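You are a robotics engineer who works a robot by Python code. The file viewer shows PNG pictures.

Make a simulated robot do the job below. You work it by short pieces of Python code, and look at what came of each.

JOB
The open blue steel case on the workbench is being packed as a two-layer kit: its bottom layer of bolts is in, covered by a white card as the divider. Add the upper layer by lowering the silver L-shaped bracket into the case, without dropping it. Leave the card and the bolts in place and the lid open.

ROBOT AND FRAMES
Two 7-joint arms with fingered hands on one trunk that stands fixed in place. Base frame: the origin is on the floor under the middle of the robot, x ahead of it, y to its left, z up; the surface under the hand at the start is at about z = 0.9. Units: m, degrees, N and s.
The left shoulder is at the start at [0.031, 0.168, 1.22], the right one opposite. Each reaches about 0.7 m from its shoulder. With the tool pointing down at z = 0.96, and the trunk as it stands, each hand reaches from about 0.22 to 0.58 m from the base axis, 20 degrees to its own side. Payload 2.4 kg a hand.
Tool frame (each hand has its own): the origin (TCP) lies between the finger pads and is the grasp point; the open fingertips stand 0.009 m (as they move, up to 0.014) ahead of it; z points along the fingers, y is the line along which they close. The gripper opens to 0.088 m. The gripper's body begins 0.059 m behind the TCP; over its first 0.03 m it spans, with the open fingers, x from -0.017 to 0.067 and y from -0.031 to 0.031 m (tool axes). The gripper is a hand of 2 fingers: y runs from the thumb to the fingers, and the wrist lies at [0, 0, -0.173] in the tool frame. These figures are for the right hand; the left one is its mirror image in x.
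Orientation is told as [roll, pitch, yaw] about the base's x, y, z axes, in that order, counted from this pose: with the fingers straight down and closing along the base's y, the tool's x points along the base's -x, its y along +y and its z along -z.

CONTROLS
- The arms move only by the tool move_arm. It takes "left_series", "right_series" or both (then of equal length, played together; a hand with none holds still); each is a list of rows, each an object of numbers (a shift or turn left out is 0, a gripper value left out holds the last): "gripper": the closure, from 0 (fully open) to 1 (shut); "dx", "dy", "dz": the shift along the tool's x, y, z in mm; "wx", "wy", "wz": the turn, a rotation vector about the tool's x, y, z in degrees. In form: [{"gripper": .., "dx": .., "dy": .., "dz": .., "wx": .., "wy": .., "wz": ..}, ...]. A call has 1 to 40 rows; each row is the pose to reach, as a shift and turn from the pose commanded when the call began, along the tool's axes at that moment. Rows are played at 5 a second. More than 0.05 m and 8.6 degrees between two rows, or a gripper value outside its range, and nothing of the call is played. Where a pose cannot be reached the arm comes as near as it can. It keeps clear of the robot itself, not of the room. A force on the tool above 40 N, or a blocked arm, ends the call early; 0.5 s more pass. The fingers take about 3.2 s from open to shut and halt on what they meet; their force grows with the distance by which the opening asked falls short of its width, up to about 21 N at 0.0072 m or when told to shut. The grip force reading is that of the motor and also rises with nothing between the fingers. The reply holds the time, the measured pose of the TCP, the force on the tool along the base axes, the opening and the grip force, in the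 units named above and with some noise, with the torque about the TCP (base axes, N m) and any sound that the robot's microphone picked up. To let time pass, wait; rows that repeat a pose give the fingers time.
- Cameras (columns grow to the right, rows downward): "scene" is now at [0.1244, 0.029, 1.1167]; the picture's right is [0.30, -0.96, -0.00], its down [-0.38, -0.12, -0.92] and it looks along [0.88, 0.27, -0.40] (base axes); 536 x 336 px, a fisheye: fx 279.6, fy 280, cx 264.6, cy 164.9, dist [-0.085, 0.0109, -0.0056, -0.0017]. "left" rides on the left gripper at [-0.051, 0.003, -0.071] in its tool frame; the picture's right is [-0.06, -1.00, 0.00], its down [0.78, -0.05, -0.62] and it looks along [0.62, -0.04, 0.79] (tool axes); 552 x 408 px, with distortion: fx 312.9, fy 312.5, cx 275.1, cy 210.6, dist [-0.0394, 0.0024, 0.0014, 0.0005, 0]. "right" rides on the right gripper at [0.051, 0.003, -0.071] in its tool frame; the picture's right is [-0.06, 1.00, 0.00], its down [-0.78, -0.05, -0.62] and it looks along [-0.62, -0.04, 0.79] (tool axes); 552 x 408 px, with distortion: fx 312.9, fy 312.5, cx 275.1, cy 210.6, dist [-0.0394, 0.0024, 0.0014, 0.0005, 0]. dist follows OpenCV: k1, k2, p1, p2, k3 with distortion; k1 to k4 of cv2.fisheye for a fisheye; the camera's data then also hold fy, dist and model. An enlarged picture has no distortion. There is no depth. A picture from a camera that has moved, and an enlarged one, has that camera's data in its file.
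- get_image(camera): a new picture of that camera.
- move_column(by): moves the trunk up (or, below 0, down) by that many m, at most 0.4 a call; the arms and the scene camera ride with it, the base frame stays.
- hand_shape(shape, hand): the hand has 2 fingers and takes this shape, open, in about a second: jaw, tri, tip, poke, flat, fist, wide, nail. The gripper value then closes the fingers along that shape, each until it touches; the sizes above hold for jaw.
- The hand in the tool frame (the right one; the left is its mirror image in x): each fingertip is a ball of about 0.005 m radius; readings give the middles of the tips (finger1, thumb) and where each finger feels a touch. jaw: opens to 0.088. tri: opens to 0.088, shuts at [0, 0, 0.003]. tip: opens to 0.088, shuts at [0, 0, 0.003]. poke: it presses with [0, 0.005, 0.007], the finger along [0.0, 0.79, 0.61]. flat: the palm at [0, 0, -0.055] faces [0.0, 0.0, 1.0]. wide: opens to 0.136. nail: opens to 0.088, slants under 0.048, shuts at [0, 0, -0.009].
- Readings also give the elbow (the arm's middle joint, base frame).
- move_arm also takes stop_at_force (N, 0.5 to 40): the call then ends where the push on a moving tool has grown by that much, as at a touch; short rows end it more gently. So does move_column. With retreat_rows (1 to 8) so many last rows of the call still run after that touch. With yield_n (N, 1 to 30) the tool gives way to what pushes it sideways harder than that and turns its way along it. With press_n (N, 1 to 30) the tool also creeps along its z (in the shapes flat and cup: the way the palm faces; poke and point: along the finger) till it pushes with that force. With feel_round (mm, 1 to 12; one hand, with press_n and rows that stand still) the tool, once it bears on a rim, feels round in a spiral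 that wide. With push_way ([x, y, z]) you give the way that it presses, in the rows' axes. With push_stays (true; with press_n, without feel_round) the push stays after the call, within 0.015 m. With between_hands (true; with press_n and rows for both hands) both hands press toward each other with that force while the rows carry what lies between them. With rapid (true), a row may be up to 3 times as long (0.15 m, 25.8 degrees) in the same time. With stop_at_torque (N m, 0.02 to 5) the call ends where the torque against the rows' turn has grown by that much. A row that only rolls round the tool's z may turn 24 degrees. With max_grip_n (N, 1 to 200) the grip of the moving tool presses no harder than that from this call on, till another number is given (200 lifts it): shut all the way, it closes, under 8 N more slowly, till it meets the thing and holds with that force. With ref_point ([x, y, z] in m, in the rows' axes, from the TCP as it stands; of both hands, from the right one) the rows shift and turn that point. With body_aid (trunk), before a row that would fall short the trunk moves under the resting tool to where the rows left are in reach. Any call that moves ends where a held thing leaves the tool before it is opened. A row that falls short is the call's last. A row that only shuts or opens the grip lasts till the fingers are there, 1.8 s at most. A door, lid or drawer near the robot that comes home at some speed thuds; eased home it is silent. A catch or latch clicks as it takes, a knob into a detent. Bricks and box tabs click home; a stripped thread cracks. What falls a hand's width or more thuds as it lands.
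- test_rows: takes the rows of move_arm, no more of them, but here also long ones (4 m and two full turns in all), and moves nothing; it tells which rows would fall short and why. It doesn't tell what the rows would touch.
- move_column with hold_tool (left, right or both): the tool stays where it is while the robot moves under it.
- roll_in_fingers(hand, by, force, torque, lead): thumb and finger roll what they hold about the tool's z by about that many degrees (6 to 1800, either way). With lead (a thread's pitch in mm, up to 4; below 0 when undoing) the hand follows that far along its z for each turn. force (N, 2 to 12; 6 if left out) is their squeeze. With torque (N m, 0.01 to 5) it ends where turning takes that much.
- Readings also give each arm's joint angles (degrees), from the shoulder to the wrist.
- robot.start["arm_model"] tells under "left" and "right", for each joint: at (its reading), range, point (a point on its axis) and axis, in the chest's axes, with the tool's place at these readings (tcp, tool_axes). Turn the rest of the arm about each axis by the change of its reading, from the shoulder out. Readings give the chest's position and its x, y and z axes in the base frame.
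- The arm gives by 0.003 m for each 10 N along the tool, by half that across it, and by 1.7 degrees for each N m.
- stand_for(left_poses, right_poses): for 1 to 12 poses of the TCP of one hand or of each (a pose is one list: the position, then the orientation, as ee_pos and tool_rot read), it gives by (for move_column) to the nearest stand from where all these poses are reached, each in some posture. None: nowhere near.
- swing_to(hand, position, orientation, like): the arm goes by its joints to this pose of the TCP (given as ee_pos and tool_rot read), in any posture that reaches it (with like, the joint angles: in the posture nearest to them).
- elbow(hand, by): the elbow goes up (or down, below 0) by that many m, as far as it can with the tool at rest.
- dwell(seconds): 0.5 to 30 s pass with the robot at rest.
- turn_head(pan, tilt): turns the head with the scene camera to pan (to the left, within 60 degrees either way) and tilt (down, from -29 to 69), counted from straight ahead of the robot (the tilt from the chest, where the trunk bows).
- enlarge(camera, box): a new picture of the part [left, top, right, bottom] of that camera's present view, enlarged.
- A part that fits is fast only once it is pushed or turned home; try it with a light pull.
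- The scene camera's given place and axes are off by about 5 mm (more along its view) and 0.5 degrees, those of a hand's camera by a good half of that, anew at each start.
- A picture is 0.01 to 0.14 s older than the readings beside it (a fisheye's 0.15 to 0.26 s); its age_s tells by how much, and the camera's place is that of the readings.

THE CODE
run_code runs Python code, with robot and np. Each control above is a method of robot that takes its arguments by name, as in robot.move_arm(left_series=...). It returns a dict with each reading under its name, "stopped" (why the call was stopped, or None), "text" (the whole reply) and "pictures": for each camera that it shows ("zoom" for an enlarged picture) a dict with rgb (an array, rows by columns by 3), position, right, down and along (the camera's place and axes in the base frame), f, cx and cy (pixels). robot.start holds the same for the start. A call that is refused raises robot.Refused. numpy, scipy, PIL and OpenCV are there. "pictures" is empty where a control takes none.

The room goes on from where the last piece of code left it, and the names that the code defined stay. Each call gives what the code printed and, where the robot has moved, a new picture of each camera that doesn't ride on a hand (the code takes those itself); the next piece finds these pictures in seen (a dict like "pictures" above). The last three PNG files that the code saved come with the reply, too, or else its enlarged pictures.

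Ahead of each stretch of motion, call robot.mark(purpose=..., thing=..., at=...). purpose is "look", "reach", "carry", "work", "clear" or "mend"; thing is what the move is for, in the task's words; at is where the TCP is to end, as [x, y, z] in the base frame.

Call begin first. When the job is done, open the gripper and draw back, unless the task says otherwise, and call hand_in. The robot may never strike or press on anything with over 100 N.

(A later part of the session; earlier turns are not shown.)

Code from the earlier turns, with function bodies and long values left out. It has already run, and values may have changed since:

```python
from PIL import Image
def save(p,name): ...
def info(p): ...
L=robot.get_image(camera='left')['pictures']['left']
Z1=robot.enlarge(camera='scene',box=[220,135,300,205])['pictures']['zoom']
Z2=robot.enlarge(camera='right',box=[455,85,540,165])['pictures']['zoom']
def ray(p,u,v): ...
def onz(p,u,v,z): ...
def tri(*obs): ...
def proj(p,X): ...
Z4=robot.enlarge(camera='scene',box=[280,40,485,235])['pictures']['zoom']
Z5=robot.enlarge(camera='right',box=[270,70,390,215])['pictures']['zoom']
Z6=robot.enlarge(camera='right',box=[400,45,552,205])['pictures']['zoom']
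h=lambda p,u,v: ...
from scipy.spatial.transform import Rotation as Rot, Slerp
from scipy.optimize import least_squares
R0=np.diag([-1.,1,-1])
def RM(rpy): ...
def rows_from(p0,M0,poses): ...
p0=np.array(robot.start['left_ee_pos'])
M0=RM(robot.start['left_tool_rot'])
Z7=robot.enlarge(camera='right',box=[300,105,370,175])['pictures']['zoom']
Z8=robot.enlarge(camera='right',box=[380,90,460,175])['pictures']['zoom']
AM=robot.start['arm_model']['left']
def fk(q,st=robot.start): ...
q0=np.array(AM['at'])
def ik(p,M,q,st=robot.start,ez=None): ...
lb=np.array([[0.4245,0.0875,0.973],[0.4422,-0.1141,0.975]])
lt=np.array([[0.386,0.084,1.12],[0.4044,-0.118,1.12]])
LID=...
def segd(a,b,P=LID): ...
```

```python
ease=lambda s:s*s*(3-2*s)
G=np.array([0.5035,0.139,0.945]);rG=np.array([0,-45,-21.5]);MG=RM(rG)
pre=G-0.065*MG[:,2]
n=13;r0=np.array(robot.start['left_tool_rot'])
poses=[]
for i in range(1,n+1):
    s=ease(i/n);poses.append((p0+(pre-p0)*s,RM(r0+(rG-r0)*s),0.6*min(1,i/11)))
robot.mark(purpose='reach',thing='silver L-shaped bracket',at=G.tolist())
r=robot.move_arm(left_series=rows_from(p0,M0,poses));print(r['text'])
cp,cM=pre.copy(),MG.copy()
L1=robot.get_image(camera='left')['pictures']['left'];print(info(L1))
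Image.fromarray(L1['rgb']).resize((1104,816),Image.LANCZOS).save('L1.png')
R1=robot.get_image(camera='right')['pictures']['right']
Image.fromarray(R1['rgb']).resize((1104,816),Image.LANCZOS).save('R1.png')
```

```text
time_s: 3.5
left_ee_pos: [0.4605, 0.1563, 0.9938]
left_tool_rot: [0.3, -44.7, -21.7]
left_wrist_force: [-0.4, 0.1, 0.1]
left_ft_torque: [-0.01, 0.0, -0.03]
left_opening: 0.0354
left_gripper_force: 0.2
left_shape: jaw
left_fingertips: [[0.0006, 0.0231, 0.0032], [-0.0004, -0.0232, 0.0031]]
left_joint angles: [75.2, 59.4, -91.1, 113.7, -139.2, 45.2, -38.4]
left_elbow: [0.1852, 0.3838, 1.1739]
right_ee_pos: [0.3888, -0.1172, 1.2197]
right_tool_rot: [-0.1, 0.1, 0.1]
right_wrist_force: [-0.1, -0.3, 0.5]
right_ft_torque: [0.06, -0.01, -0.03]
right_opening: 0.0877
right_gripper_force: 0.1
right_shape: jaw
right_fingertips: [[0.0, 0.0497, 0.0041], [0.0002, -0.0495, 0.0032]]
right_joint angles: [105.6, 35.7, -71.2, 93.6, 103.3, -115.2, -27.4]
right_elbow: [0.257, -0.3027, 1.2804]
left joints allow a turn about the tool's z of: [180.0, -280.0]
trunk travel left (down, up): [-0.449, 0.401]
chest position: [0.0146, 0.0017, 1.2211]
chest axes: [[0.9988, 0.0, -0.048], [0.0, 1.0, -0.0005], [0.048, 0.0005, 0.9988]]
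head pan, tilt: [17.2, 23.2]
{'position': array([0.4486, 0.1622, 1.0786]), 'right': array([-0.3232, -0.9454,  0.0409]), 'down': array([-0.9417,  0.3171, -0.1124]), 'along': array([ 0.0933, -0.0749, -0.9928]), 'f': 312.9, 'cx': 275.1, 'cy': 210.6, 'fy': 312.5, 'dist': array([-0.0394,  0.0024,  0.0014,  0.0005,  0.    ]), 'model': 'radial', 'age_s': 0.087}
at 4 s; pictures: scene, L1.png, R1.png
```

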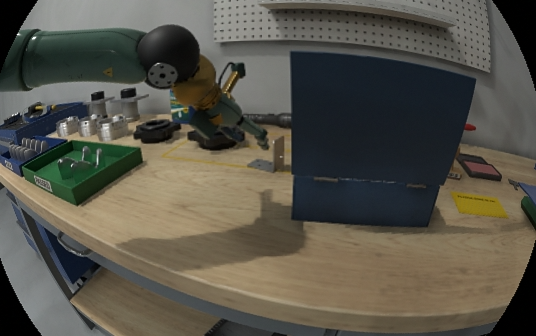

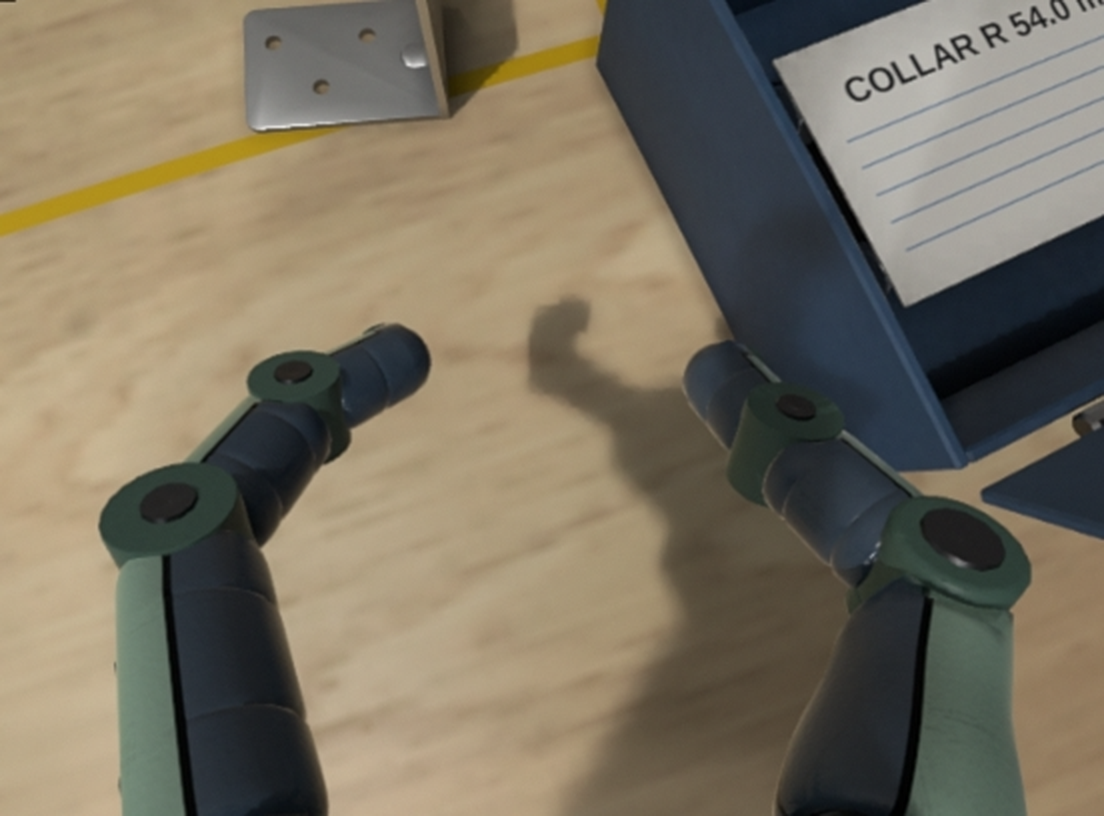

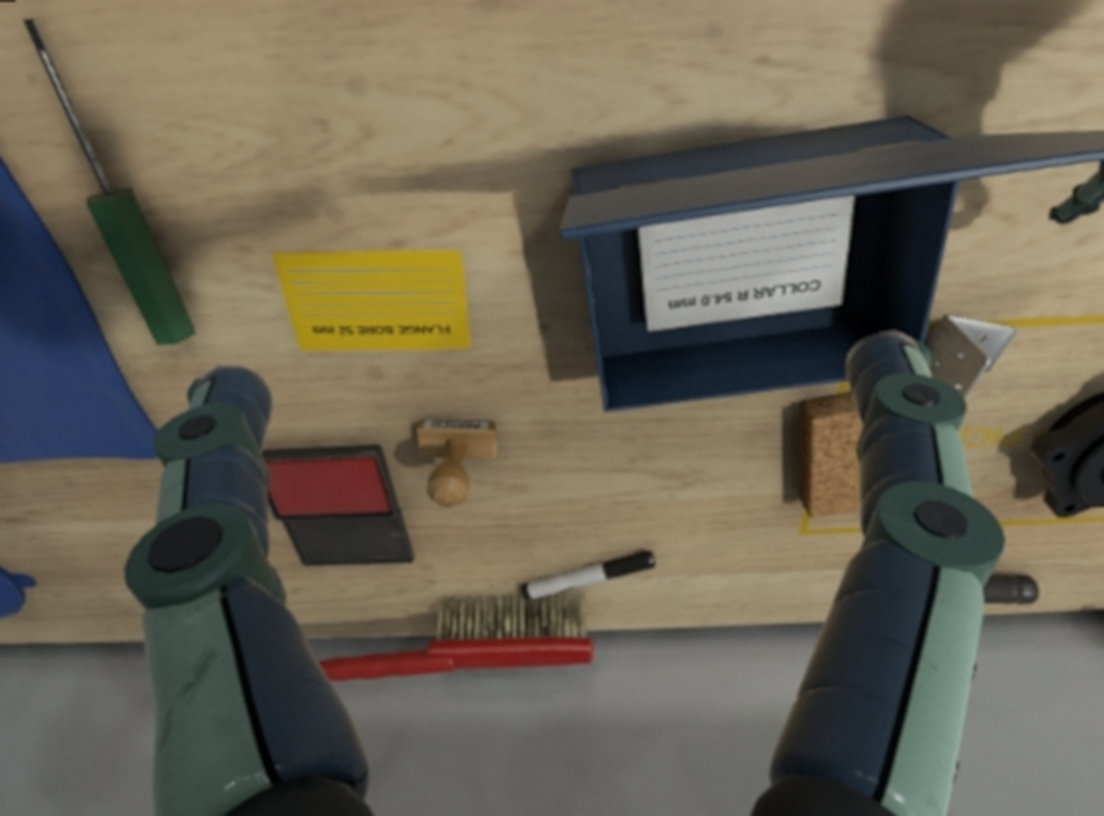

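```python
Z1b=robot.enlarge(camera='scene',box=[235,122,295,182])['pictures']['zoom']
Z2b=robot.enlarge(camera='right',box=[445,145,525,210])['pictures']['zoom']
Z3b=robot.enlarge(camera='left',box=[105,0,265,100])['pictures']['zoom']
for n,z in (('Z1b',Z1b),('Z2b',Z2b),('Z3b',Z3b)):
    print(n,z['rgb'].shape,info(z));save(z,n+'.png')
```

```text
Z1b (536, 536, 3) {'position': array([0.1242, 0.0289, 1.1177]), 'right': array([ 2.955e-01, -9.553e-01, -6.000e-04]), 'down': array([-0.3795, -0.1168, -0.9178]), 'along': array([ 0.8767,  0.2714, -0.3971]), 'f': 1999.5, 'cx': 264.8, 'cy': 362.3, 'age_s': 0.191}
Z2b (411, 552, 3) {'position': array([ 0.3388, -0.1153,  1.2909]), 'right': array([ 0.0602,  0.9982, -0.0033]), 'down': array([ 0.7858, -0.0454,  0.6168]), 'along': array([ 0.6156, -0.0397, -0.7871]), 'f': 1918.3, 'cx': -1037.6, 'cy': 415.5, 'age_s': 0.105}
Z3b (411, 552, 3) {'position': array([0.4486, 0.1622, 1.0786]), 'right': array([-0.3232, -0.9454,  0.0409]), 'down': array([-0.9417,  0.3171, -0.1124]), 'along': array([ 0.0933, -0.0749, -0.9928]), 'f': 1041.9, 'cx': 585.8, 'cy': 741.7, 'age_s': 0.087}
at 4 s; pictures: Z1b.png, Z2b.png, Z3b.png
```

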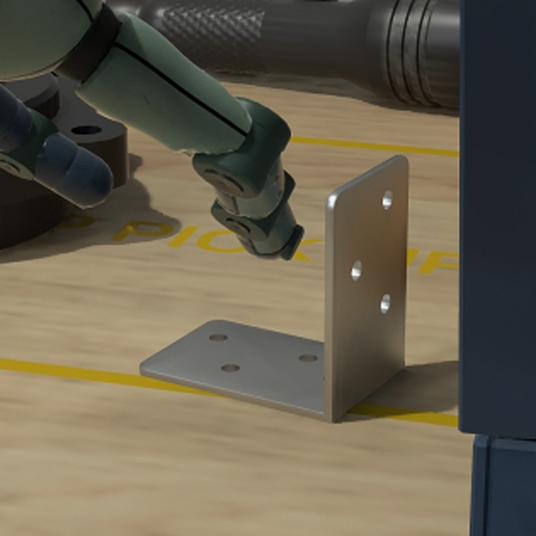

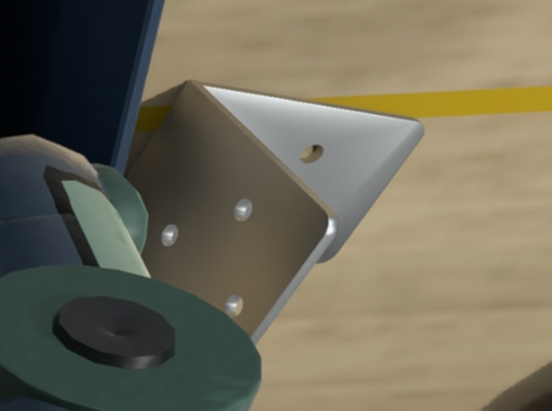

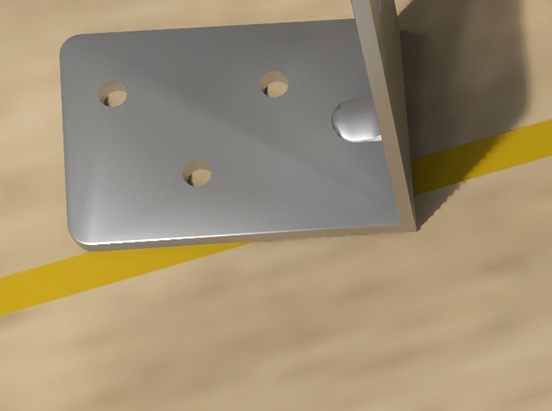

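```python
print('upright holes',tri((Z1b,387.5,200),(Z2b,233.5,306)),tri((Z1b,356,270.5),(Z2b,243,209.5)),tri((Z1b,385.5,304),(Z2b,169.5,235)))
print('corner',tri((Z1b,334,422),(Z2b,189,80)),tri((Z1b,334,422),(Z3b,416,231)),tri((Z2b,189,80),(Z3b,416,231)))
print('foot holes',tri((Z1b,230,368),(Z3b,196.5,173)),tri((Z2b,312,154),(Z3b,196.5,173)),tri((Z1b,218,337.5),(Z3b,112,94)),tri((Z1b,308,358),(Z3b,274,84)))
zt=0.906
P=[onz(Z3b,u,v,zt) for u,v in ((85,243),(398,224),(80,34),(352,19),(60,55),(67,225))]
print(np.round(P,4))
for a,b in ((0,1),(2,3),(4,5)):
    d=P[a]-P[b];print(np.degrees(np.arctan2(d[1],d[0])))
print('card far left',tri(h(L1,773,61),h(Z5,1059,464)))
for z in (0.918,0.92,0.922):print('card near left',onz(*h(L1,906,306),z),onz(*h(L1,773,61),z),onz(*h(L1,1104,216),z))
print('case far left bottom',onz(*h(L1,597,66),0.903),'rim near left',onz(*h(L1,962,467),0.97),onz(*h(L1,711,0),0.97))
print('lid bottom left',tri(h(L1,983,497),h(Z6,720,124)))
Z9=robot.enlarge(camera='scene',box=[100,10,300,170])['pictures']['zoom'];print(info(Z9))
Image.fromarray(Z9['rgb']).resize((1072,1072),Image.LANCZOS).save('Z9.png')
Z10=robot.enlarge(camera='left',box=[370,15,500,165])['pictures']['zoom']
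Image.fromarray((255*(Z10['rgb']/255.)**0.55).astype(np.uint8)).resize((1104,822),Image.LANCZOS).save('Z10.png')
```

```text
upright holes (array([0.5874, 0.1395, 0.9557]), [0.0008, 0.0008]) (array([0.5722, 0.1434, 0.9419]), [0.0008, 0.0008]) (array([0.5874, 0.1395, 0.9278]), [0.0006, 0.0006])
corner (array([0.5608, 0.1457, 0.9057]), [0.0005, 0.0005]) (array([0.5607, 0.1471, 0.9055]), [0.0012, 0.0012]) (array([0.5628, 0.1479, 0.9015]), [0.0002, 0.0002])
foot holes (array([0.5802, 0.1805, 0.908 ]), [0.0008, 0.0008]) (array([0.5835, 0.1817, 0.9031]), [0.0001, 0.0001]) (array([0.5986, 0.19  , 0.9081]), [0.0009, 0.0009]) (array([0.5926, 0.1628, 0.9078]), [0.0009, 0.0009])
[[0.5745 0.2032 0.906 ]
 [0.5618 0.1509 0.906 ]
 [0.6126 0.1933 0.906 ]
 [0.6016 0.1468 0.906 ]
 [0.6098 0.1977 0.906 ]
 [0.5786 0.2052 0.906 ]]
76.36653884978843
76.64908629208269
-13.566777597046647
card far left (array([0.5382, 0.0607, 0.9255]), [0.0003, 0.0003])
card near left [0.46292206 0.04720759 0.918     ] [0.54217725 0.05579324 0.918     ] [ 0.46959174 -0.02168927  0.918     ]
card near left [0.4627437  0.04863963 0.92      ] [0.54101191 0.05711835 0.92      ] [ 0.46933032 -0.01939924  0.92      ]
card near left [0.46256535 0.05007166 0.922     ] [0.53984656 0.05844347 0.922     ] [ 0.46906891 -0.01710922  0.922     ]
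case far left bottom [0.56508669 0.09972196 0.903     ] rim near left [0.42725423 0.08599388 0.97      ] [0.52778134 0.09717998 0.97      ]
lid bottom left (array([0.4225, 0.0863, 0.9732]), [0.0008, 0.0008])
{'position': array([0.1242, 0.0289, 1.1177]), 'right': array([ 2.955e-01, -9.553e-01, -6.000e-04]), 'down': array([-0.3795, -0.1168, -0.9178]), 'along': array([ 0.8767,  0.2714, -0.3971]), 'f': 540.3, 'cx': 456.1, 'cy': 476.3, 'age_s': 0.191}
at 4 s; pictures: Z9.png, Z10.png
```

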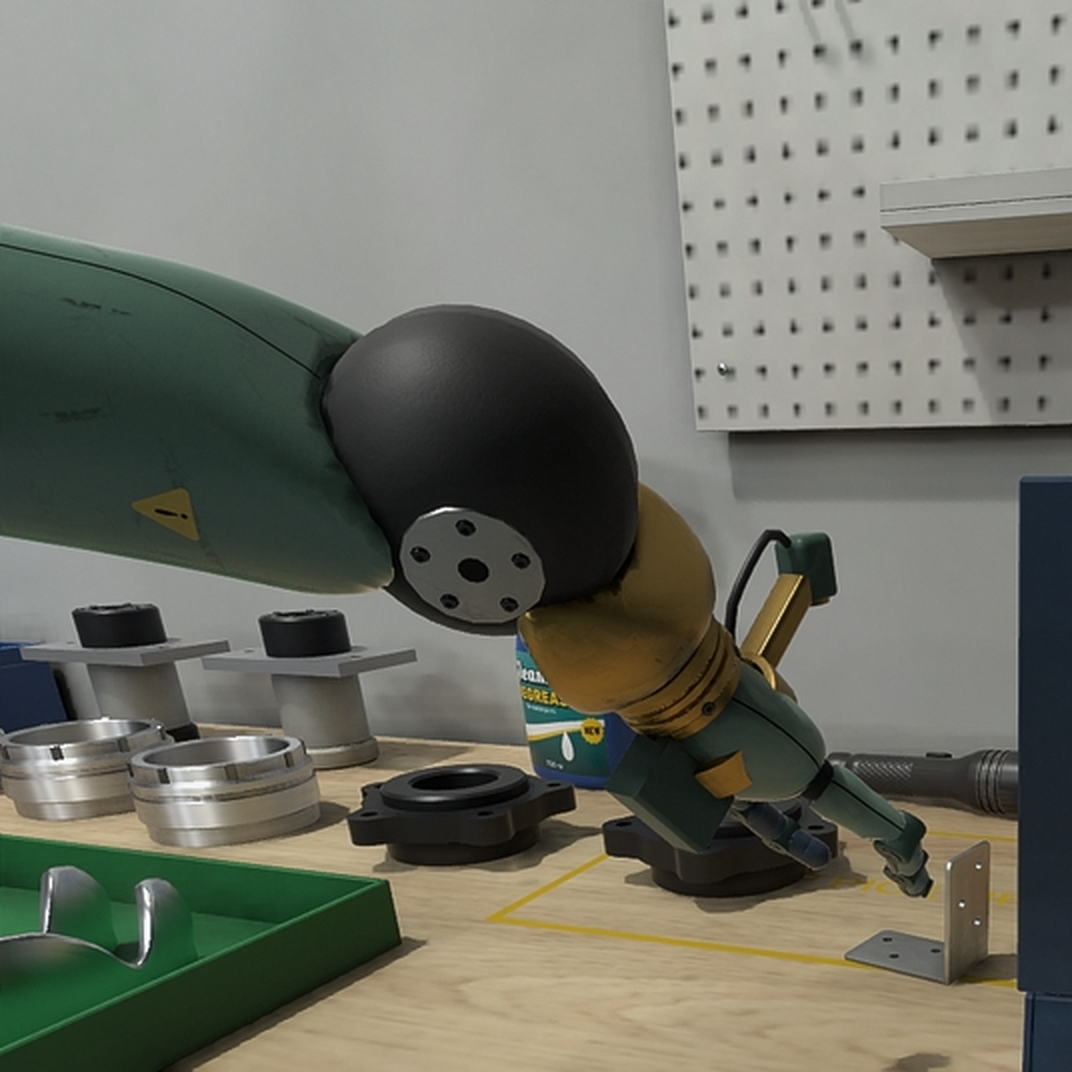

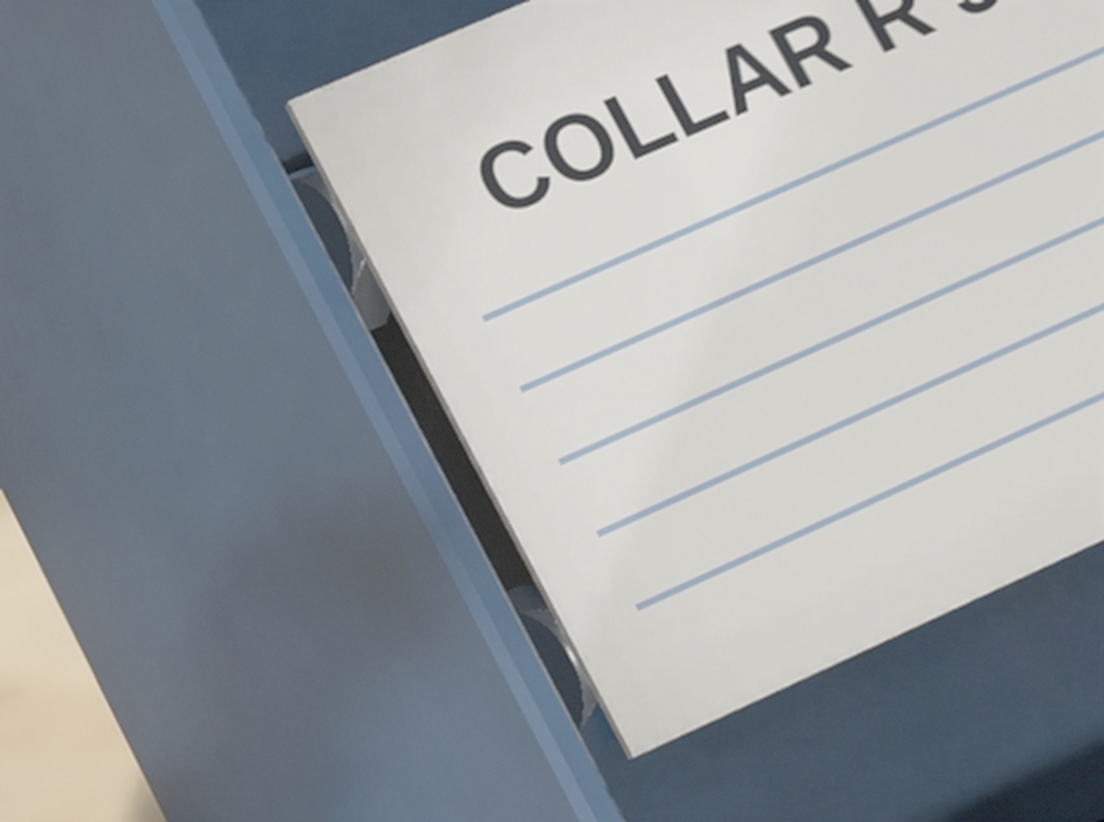

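```python
st=r;tp=np.array(r['left_ee_pos']);tM=RM(r['left_tool_rot'])
def tool_plane(p,u,v,ax,val):
    o,d=ray(p,u,v);o=tM.T@(o-tp);d=tM.T@d
    return (o+d*(val-o[ax])/d[ax]).round(4)
for nm,(u,v) in dict(k1=(962,540),k1out=(1030,570),k2=(796,406),k2out=(843,420),tip=(722,380),f1=(168,502),f1out=(99,522),f2=(293,372),f2out=(247,378),ftip=(393,360)).items():
    print(nm,[tool_plane(*h(L1,u,v),0,x) for x in (0,-0.006,-0.009)])
for nm,(u,v) in dict(b1=(705,851),b2=(606,785),b3=(735,799),b4=(640,738),b5=(650,822),cam=(835,590)).items():
    print(nm,[tool_plane(*h(Z9,u,v),1,y) for y in (-0.02,0,0.02)])
rim=np.array([[0.4275,0.086,0.97],[0.565,0.101,0.97],[0.5845,-0.0965,0.97],[0.448,-0.112,0.97]])
RIM=np.array([rim[i]*(1-s)+rim[(i+1)%4]*s for i in range(4) for s in np.linspace(0,1,100)])
G=np.array([0.579,0.1445,0.948]);rG2=np.array([0,-45,-13.5]);MG2=RM(rG2)
loc=(RIM[:100]-G)@MG2
print(loc[60::5].round(4),loc[-1].round(4))
```

```text
k1 [array([ 0.    , -0.0482, -0.0233]), array([-0.006 , -0.0423, -0.0288]), array([-0.009 , -0.0393, -0.0316])]
k1out [array([ 0.    , -0.0539, -0.0273]), array([-0.006 , -0.0473, -0.0324]), array([-0.009 , -0.044 , -0.0349])]
k2 [array([ 0.    , -0.0364,  0.0009]), array([-0.006 , -0.0319, -0.0076]), array([-0.009 , -0.0297, -0.0118])]
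k2out [array([ 0.    , -0.0423, -0.0019]), array([-0.006 , -0.0371, -0.01  ]), array([-0.009 , -0.0345, -0.014 ])]
tip [array([ 0.    , -0.027 ,  0.0064]), array([-0.006 , -0.0236, -0.0027]), array([-0.009 , -0.0219, -0.0072])]
f1 [array([ 0.    ,  0.0395, -0.0229]), array([-0.006 ,  0.0349, -0.0284]), array([-0.009 ,  0.0327, -0.0312])]
f1out [array([ 0.    ,  0.0452, -0.0262]), array([-0.006 ,  0.0399, -0.0313]), array([-0.009 ,  0.0373, -0.0339])]
f2 [array([0.    , 0.0342, 0.0027]), array([-0.006 ,  0.0303, -0.0059]), array([-0.009 ,  0.0284, -0.0102])]
f2out [array([0.    , 0.0399, 0.0008]), array([-0.006 ,  0.0353, -0.0076]), array([-0.009 ,  0.033 , -0.0118])]
ftip [array([0.    , 0.0212, 0.0071]), array([-0.006 ,  0.0188, -0.0021]), array([-0.009 ,  0.0176, -0.0067])]
b1 [array([ 0.0349, -0.02  , -0.0795]), array([ 0.0289,  0.    , -0.0617]), array([ 0.0229,  0.02  , -0.0439])]
b2 [array([ 0.0386, -0.02  , -0.1177]), array([ 0.033 ,  0.    , -0.1033]), array([ 0.0273,  0.02  , -0.089 ])]
b3 [array([ 0.0178, -0.02  , -0.0795]), array([ 0.0102,  0.    , -0.0618]), array([ 0.0027,  0.02  , -0.044 ])]
b4 [array([ 0.0236, -0.02  , -0.1164]), array([ 0.0166,  0.    , -0.102 ]), array([ 0.0096,  0.02  , -0.0875])]
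b5 [array([ 0.0386, -0.02  , -0.1005]), array([ 0.033 ,  0.    , -0.0846]), array([ 0.0273,  0.02  , -0.0687])]
cam [array([-0.0498, -0.02  , -0.0864]), array([-0.0634, -0.    , -0.0693]), array([-0.0771,  0.02  , -0.0522])]
[[ 0.0232 -0.064  -0.0543]
 [ 0.0185 -0.0616 -0.0496]
 [ 0.0139 -0.0592 -0.045 ]
 [ 0.0092 -0.0569 -0.0403]
 [ 0.0046 -0.0545 -0.0357]
 [-0.0001 -0.0522 -0.031 ]
 [-0.0047 -0.0498 -0.0264]
 [-0.0094 -0.0475 -0.0217]] [-0.0131 -0.0456 -0.018 ]
at 4 s; pictures: none, as the robot has not moved
```

```python
def bez(P,s):
    P=[np.array(p,float) for p in P]
    while len(P)>1:P=[a*(1-s)+b*s for a,b in zip(P[:-1],P[1:])]
    return P[0]
def brief(r):
    print({k:r[k] for k in r if k.startswith('left_') or k in('stopped','time_s')})
    for l in r['text'].splitlines():
        if not l.startswith(('left_','right_','time_s','chest axes','head','trunk')):print('  ',l)
G=np.array([0.579,0.1455,0.948])
pre2=G-0.032*MG2[:,2]
n=8;poses=[]
for i in range(1,n+1):
    s=ease(i/n);poses.append((bez([cp,G-0.065*MG2[:,2],pre2],s),RM(rG+(rG2-rG)*s),0.6+0.15*min(1,i/5)))
robot.mark(purpose='reach',thing='silver L-shaped bracket',at=G.tolist())
r=robot.move_arm(left_series=rows_from(cp,cM,poses));brief(r)
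cp,cM=pre2.copy(),MG2.copy()
L2=robot.get_image(camera='left')['pictures']['left']
Image.fromarray(L2['rgb']).resize((1104,816),Image.LANCZOS).save('L2.png')
Z11=robot.enlarge(camera='left',box=[150,90,400,290])['pictures']['zoom'];print(info(Z11))
Image.fromarray(Z11['rgb']).resize((1104,822),Image.LANCZOS).save('Z11.png')
```

```text
{'stopped': None, 'time_s': 5.4, 'left_ee_pos': [0.5566, 0.1505, 0.9731], 'left_tool_rot': [-0.1, -45.2, -13.5], 'left_wrist_force': [-0.9, 0.4, 0.5], 'left_ft_torque': [-0.03, 0.0, 0.0], 'left_opening': 0.0221, 'left_gripper_force': 0.1, 'left_shape': 'jaw', 'left_fingertips': [[-0.0001, 0.0161, 0.0023], [0.0003, -0.0169, 0.0029]], 'left_joint angles': [76.7, 42.1, -91.6, 85.0, -134.7, 41.0, -40.5], 'left_elbow': [0.2433, 0.3292, 1.1577]}
   left joints allow a turn about the tool's z of: [180.0, -270.0]
   chest position: [0.0162, 0.0004, 1.2202]
{'position': array([0.5423, 0.1559, 1.0585]), 'right': array([-0.1918, -0.9805,  0.0439]), 'down': array([-0.9752,  0.1854, -0.1213]), 'along': array([ 0.1107, -0.0661, -0.9917]), 'f': 634.2, 'cx': 276.2, 'cy': 248.5, 'age_s': 0.101}
at 5 s; pictures: scene, L2.png, Z11.png
```

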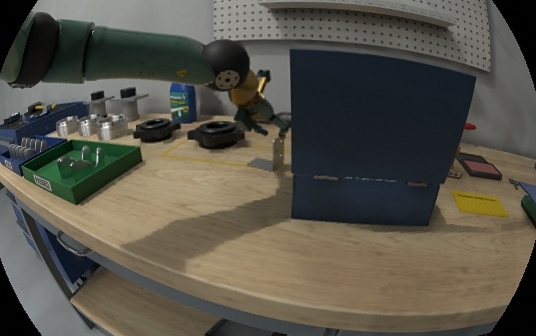

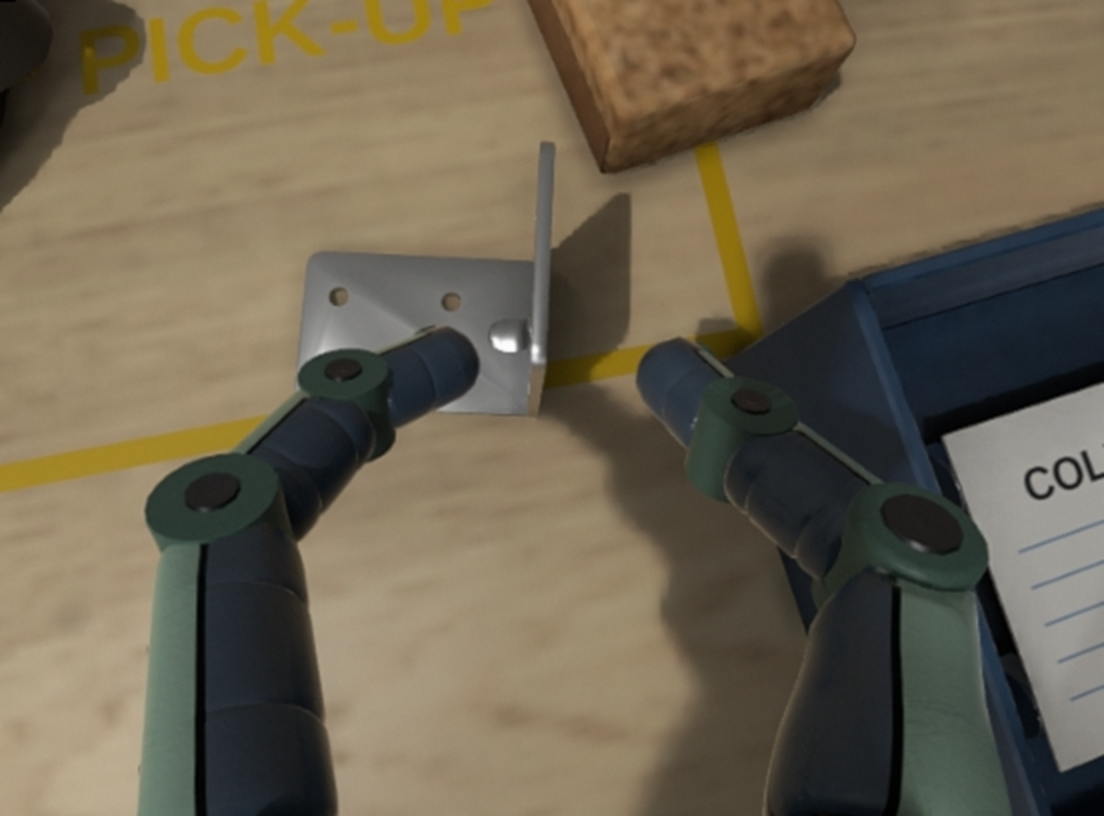

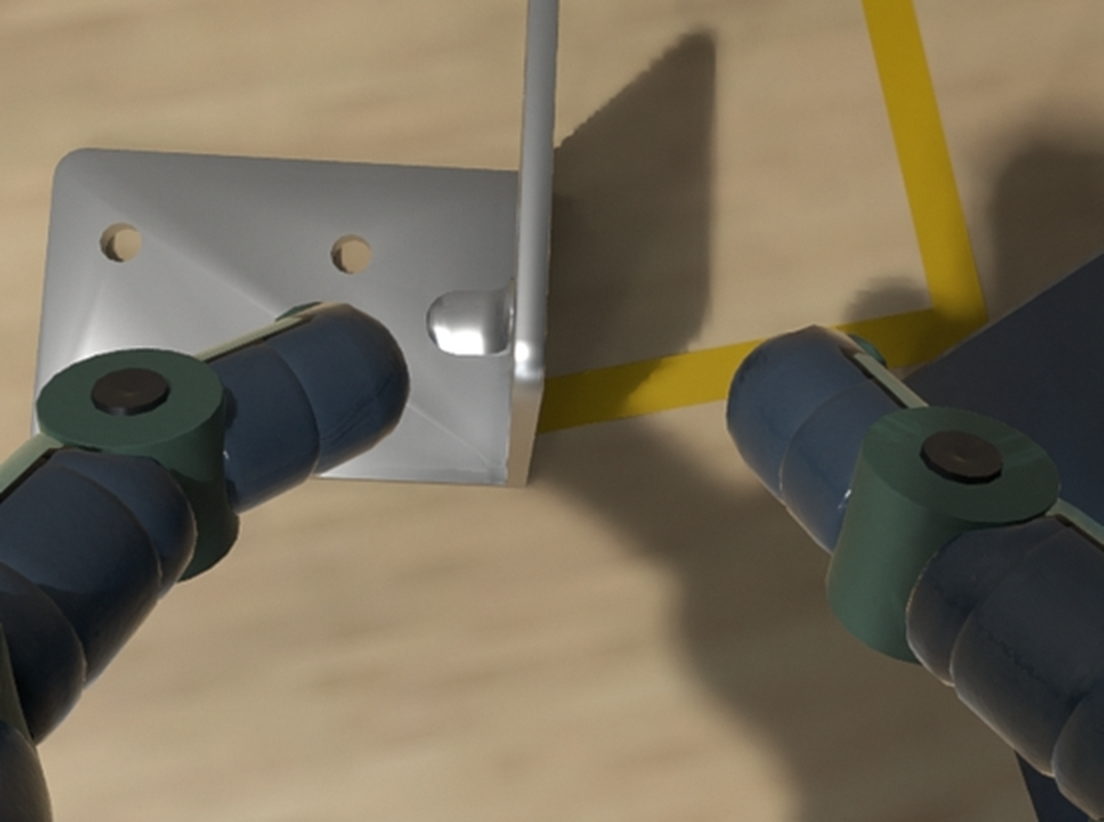

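```python
tp=np.array(r['left_ee_pos']);tM=RM(r['left_tool_rot'])
print('tips inner',tool_plane(*h(Z11,410,372),0,0),tool_plane(*h(Z11,726,402),0,0))
print('corner',tri(h(Z11,527,487),(Z3b,416,231)),'holes',tri(h(Z11,120,243),(Z3b,112,94)),tri(h(Z11,351,254),(Z3b,274,84)))
for z in (0.961,0.964):
    a=onz(*h(L2,547,142),z);b=onz(*h(L2,538,360),z)
    print(a.round(4),b.round(4),np.linalg.norm(a-b),((a-tp)@tM).round(4),((b-tp)@tM).round(4),np.degrees(np.arctan2(*(a-b)[1::-1])))
print('rim far left',onz(*h(L2,848,281),0.97),'card',tri(h(L2,942,437),h(L1,773,61)),tri(h(L2,1061,772),h(L1,906,306)))
```

```text
tips inner [0.     0.0091 0.0065] [ 0.     -0.0136  0.0047]
corner (array([0.5615, 0.1482, 0.9031]), [0.0002, 0.0002]) holes (array([0.5998, 0.1914, 0.9063]), [0.0003, 0.0003]) (array([0.5936, 0.164 , 0.906 ]), [0.0004, 0.0004])
[0.5998 0.1409 0.961 ] [0.5633 0.1495 0.961 ] 0.03751148492546323 [-0.0226  0.0008  0.0399] [0.0038 0.0006 0.0133] -13.195100071049554
[0.598  0.1414 0.964 ] [0.5626 0.1497 0.964 ] 0.03635728538929523 [-0.0234  0.0009  0.0365] [0.0022 0.0006 0.0107] -13.195100071049492
rim far left [0.56491672 0.10153246 0.97      ] card (array([0.5376, 0.0614, 0.9256]), [0.0005, 0.0005]) (array([0.4622, 0.0533, 0.9257]), [0.0005, 0.0005])
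at 5 s; pictures: none, as the robot has not moved
```

```python
G=np.array([0.578,0.1482,0.948]);print(((G-tp)@tM).round(4))
n=5;poses=[(cp+(G-cp)*ease(i/n),MG2,0.75) for i in range(1,n+1)]+[(G,MG2,1.0)]*2
r=robot.move_arm(left_series=rows_from(cp,cM,poses));brief(r)
cp=G.copy();rGrip=r
L3=robot.get_image(camera='left')['pictures']['left']
Image.fromarray(L3['rgb']).resize((1104,816),Image.LANCZOS).save('L3.png')
Z12=robot.enlarge(camera='scene',box=[235,112,305,182])['pictures']['zoom'];save(Z12,'Z12.png')
```

```text
[0.0028 0.0028 0.0328]
{'stopped': None, 'time_s': 8.3, 'left_ee_pos': [0.5793, 0.1496, 0.9499], 'left_tool_rot': [-0.1, -45.2, -13.5], 'left_wrist_force': [-0.7, 0.1, 0.2], 'left_mean force': [-0.19, 0.24, 0.27], 'left_ft_torque': [-0.02, -0.02, -0.01], 'left_opening': 0.0, 'left_gripper_force': 20.3, 'left_shape': 'jaw', 'left_fingertips': [[0.0002, 0.0047, 0.0022], [-0.0001, -0.0031, 0.002]], 'left_touch': [[-0.0002, 0.0021, 0.0035], [-0.0001, -0.0002, 0.0015]], 'left_joint angles': [75.0, 36.8, -92.2, 74.4, -132.4, 36.0, -44.5], 'left_elbow': [0.2527, 0.3067, 1.1461]}
   left joints allow a turn about the tool's z of: [180.0, -270.0]
   chest position: [0.0163, 0.0004, 1.2202]
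at 8 s; pictures: scene, L3.png, Z12.png
```

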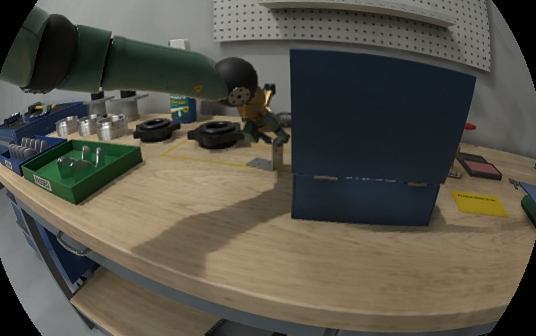

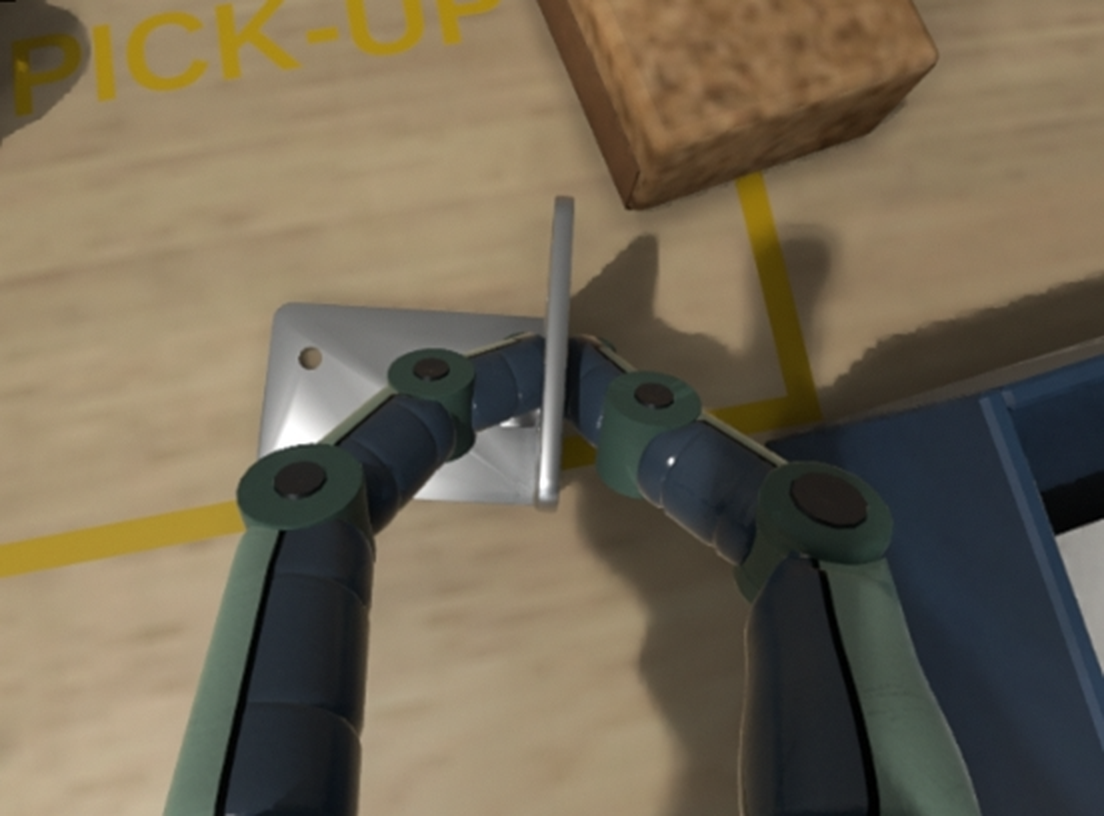

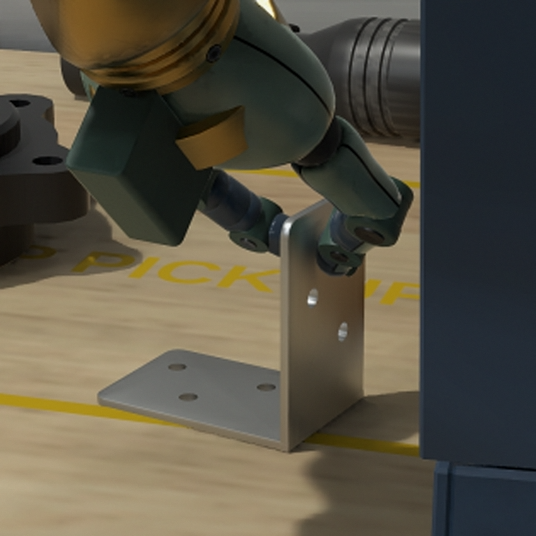

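```python
PL=np.array([0.482,-0.008,0.972]);rP=np.array([0,-45,-84.]);MP=RM(rP)
robot.mark(purpose='carry',thing='silver L-shaped bracket',at=PL.tolist())
U=np.array([0.568,0.146,1.045]);rU=np.array([0,-45,-21.])
n=8;poses=[]
for i in range(1,n+1):
    s=ease(i/n);poses.append((bez([cp,cp+[0,0,0.07],U],s),RM(rG2+(rU-rG2)*s**3),1.0))
r=robot.move_arm(left_series=rows_from(cp,cM,poses));brief(r)
cp,cM=U.copy(),RM(rU)
L4=robot.get_image(camera='left')['pictures']['left']
Image.fromarray(L4['rgb']).resize((1104,816),Image.LANCZOS).save('L4.png')
Z13=robot.enlarge(camera='scene',box=[225,50,315,140])['pictures']['zoom'];save(Z13,'Z13.png')
# forecast of the carry
H=np.array([PL[0],PL[1],1.04])
q=np.array(r['left_joint angles']);n=14;carry=[]
for i in range(1,n+1):
    s=ease(i/n);carry.append((bez([cp,[0.545,0.11,1.062],[0.495,0.01,1.065],H],s),RM(rU+(rP-rU)*s),1.0))
for p,M,g in carry+[(H+(PL-H)*s,MP,1) for s in (.33,.66,1)]:
    q=ik(p,M,q,r);P,t,A=fk(q,r);print(p.round(3),q.round(0),'elbow',P[3].round(3),'fore %.3f hand %.3f'%(segd(P[3],P[5]),segd(P[5],t)))
print(robot.test_rows(left_series=rows_from(cp,cM,carry+[(PL,MP,1)]))['text'])
```

```text
{'stopped': None, 'time_s': 10.2, 'left_ee_pos': [0.569, 0.146, 1.045], 'left_tool_rot': [-0.3, -45.0, -20.6], 'left_wrist_force': [-0.2, 0.1, -0.7], 'left_ft_torque': [-0.03, -0.03, 0.03], 'left_opening': 0.0, 'left_gripper_force': 20.9, 'left_shape': 'jaw', 'left_fingertips': [[0.0002, 0.0047, 0.0022], [-0.0001, -0.0031, 0.002]], 'left_touch': [[0.0002, 0.0026, 0.002], [0.0004, 0.0006, 0.0016]], 'left_joint angles': [85.7, 43.5, -89.4, 84.9, -115.7, 44.1, -59.5], 'left_elbow': [0.2455, 0.3334, 1.1951]}
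   left joints allow a turn about the tool's z of: [120.0, -280.0]
   chest position: [0.0163, 0.0006, 1.2202]
[0.567 0.144 1.046] [  85.   43.  -90.   83. -114.   43.  -62.] elbow [0.247 0.331 1.192] fore 0.135 hand 0.133
[0.564 0.139 1.048] [  85.   43.  -89.   84. -112.   43.  -65.] elbow [0.247 0.332 1.193] fore 0.135 hand 0.133
[0.559 0.131 1.05 ] [  86.   43.  -89.   84. -108.   42.  -71.] elbow [0.246 0.333 1.194] fore 0.134 hand 0.131
[0.552 0.118 1.053] [  86.   43.  -88.   85. -104.   42.  -77.] elbow [0.247 0.332 1.194] fore 0.132 hand 0.126
[0.543 0.102 1.056] [ 85.  43. -88.  86. -99.  42. -84.] elbow [0.248 0.331 1.193] fore 0.128 hand 0.118
[0.532 0.083 1.058] [ 85.  42. -87.  86. -95.  43. -91.] elbow [0.251 0.327 1.192] fore 0.122 hand 0.108
[0.521 0.062 1.058] [ 84.  40. -85.  86. -90.  44. -99.] elbow [0.255 0.321 1.189] fore 0.114 hand 0.098
[0.511 0.042 1.057] [  83.   38.  -84.   86.  -86.   46. -107.] elbow [0.259 0.313 1.185] fore 0.107 hand 0.089
[0.501 0.025 1.055] [  82.   36.  -83.   85.  -82.   48. -114.] elbow [0.264 0.304 1.18 ] fore 0.100 hand 0.084
[0.494 0.011 1.052] [  81.   34.  -81.   83.  -78.   50. -121.] elbow [0.268 0.295 1.175] fore 0.095 hand 0.080
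[0.488 0.002 1.048] [  80.   32.  -80.   80.  -76.   53. -127.] elbow [0.271 0.287 1.171] fore 0.091 hand 0.073
[ 0.484 -0.004  1.044] [  79.   30.  -79.   78.  -73.   55. -133.] elbow [0.274 0.28  1.167] fore 0.089 hand 0.068
[ 0.483 -0.007  1.041] [  79.   29.  -79.   76.  -72.   57. -136.] elbow [0.275 0.275 1.165] fore 0.087 hand 0.065
[ 0.482 -0.008  1.04 ] [  78.   29.  -79.   76.  -72.   57. -137.] elbow [0.276 0.274 1.164] fore 0.087 hand 0.064
[ 0.482 -0.008  1.018] [  76.   28.  -79.   74.  -72.   56. -140.] elbow [0.274 0.271 1.153] fore 0.079 hand 0.058
[ 0.482 -0.008  0.995] [  74.   27.  -80.   72.  -72.   54. -142.] elbow [0.272 0.268 1.142] fore 0.074 hand 0.053
[ 0.482 -0.008  0.972] [  71.   26.  -80.   70.  -72.   53. -145.] elbow [0.27  0.263 1.13 ] fore 0.069 hand 0.049
every row is in reach
left fingertips at the last pose, as now bent (base frame): [[0.486, -0.01, 0.971], [0.479, -0.01, 0.972]]
at 10 s; pictures: scene, L4.png, Z13.png
```

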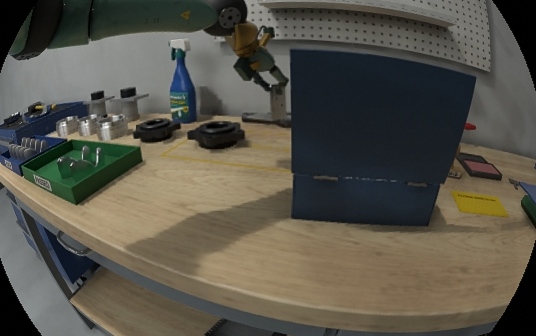

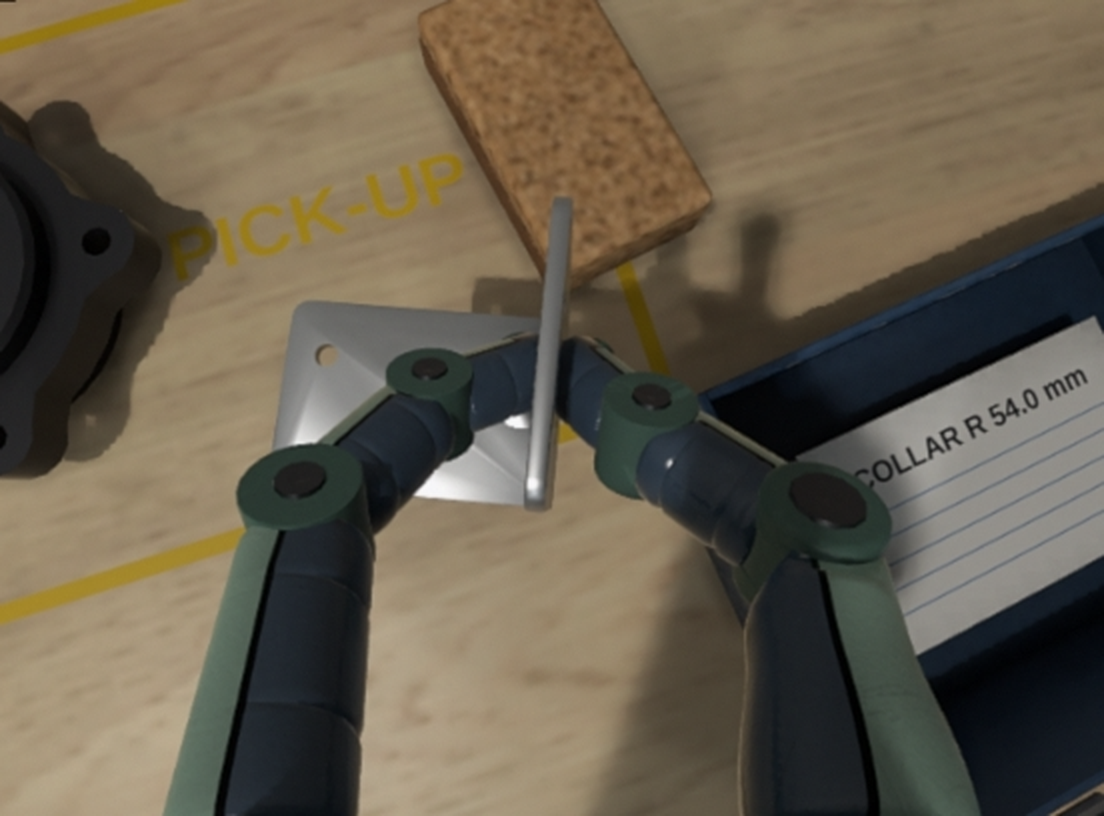

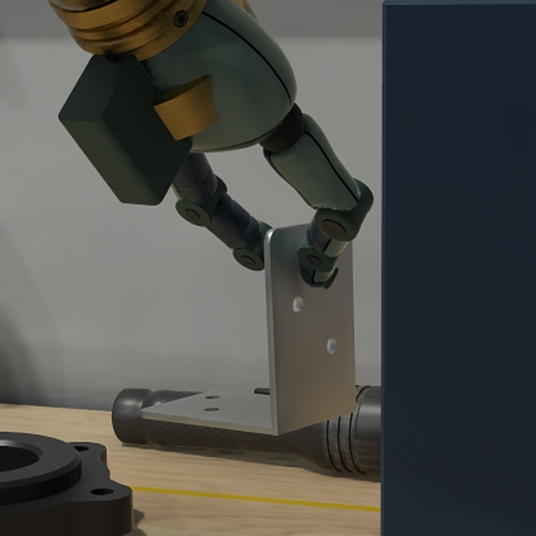

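```python
PL=np.array([0.486,-0.007,0.972]);H=np.array([PL[0],PL[1],1.03])
robot.mark(purpose='carry',thing='silver L-shaped bracket',at=PL.tolist())
n=14;carry=[]
for i in range(1,n+1):
    s=ease(i/n);carry.append((bez([cp,[0.545,0.11,1.06],[0.495,0.005,1.066],H],s),RM(rU+(rP-rU)*s),1.0))
r=robot.move_arm(left_series=rows_from(cp,cM,carry));brief(r)
cp,cM=H.copy(),MP.copy()
L5=robot.get_image(camera='left')['pictures']['left']
Image.fromarray(L5['rgb']).resize((1104,816),Image.LANCZOS).save('L5.png')
Z14=robot.enlarge(camera='right',box=[265,40,552,240])['pictures']['zoom']
Image.fromarray(Z14['rgb']).resize((1104,822),Image.LANCZOS).save('Z14.png')
q=np.array(r['left_joint angles'])
for s in (0,.33,.66,1):
    p=H+(PL-H)*s;q=ik(p,MP,q,r);P,t,A=fk(q,r);print(p.round(3),q.round(0),'elbow',P[3].round(3),'fore %.3f hand %.3f'%(segd(P[3],P[5]),segd(P[5],t)))
```

```text
{'stopped': None, 'time_s': 13.6, 'left_ee_pos': [0.4859, -0.0074, 1.0317], 'left_tool_rot': [0.1, -45.0, -83.9], 'left_wrist_force': [0.9, -0.1, -2.2], 'left_ft_torque': [0.01, 0.02, -0.03], 'left_opening': 0.0, 'left_gripper_force': 21.0, 'left_shape': 'jaw', 'left_fingertips': [[0.0002, 0.0047, 0.0022], [-0.0001, -0.0031, 0.002]], 'left_touch': [[0.0, 0.0021, 0.0017], [0.0, 0.0, 0.0023]], 'left_joint angles': [78.3, 28.6, -80.0, 75.2, -70.9, 56.0, -138.7], 'left_elbow': [0.2756, 0.2746, 1.1641]}
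   left joints allow a turn about the tool's z of: [30.0, -360.0]
   chest position: [0.016, -0.0002, 1.221]
[ 0.486 -0.007  1.03 ] [  78.   28.  -80.   73.  -70.   56. -140.] elbow [0.276 0.27  1.162] fore 0.085 hand 0.066
[ 0.486 -0.007  1.011] [  76.   27.  -80.   72.  -71.   55. -142.] elbow [0.275 0.267 1.152] fore 0.079 hand 0.061
[ 0.486 -0.007  0.992] [  74.   27.  -80.   70.  -71.   54. -144.] elbow [0.273 0.264 1.143] fore 0.076 hand 0.056
[ 0.486 -0.007  0.972] [  72.   26.  -81.   68.  -71.   53. -147.] elbow [0.272 0.259 1.133] fore 0.072 hand 0.053
at 14 s; pictures: scene, L5.png, Z14.png
```

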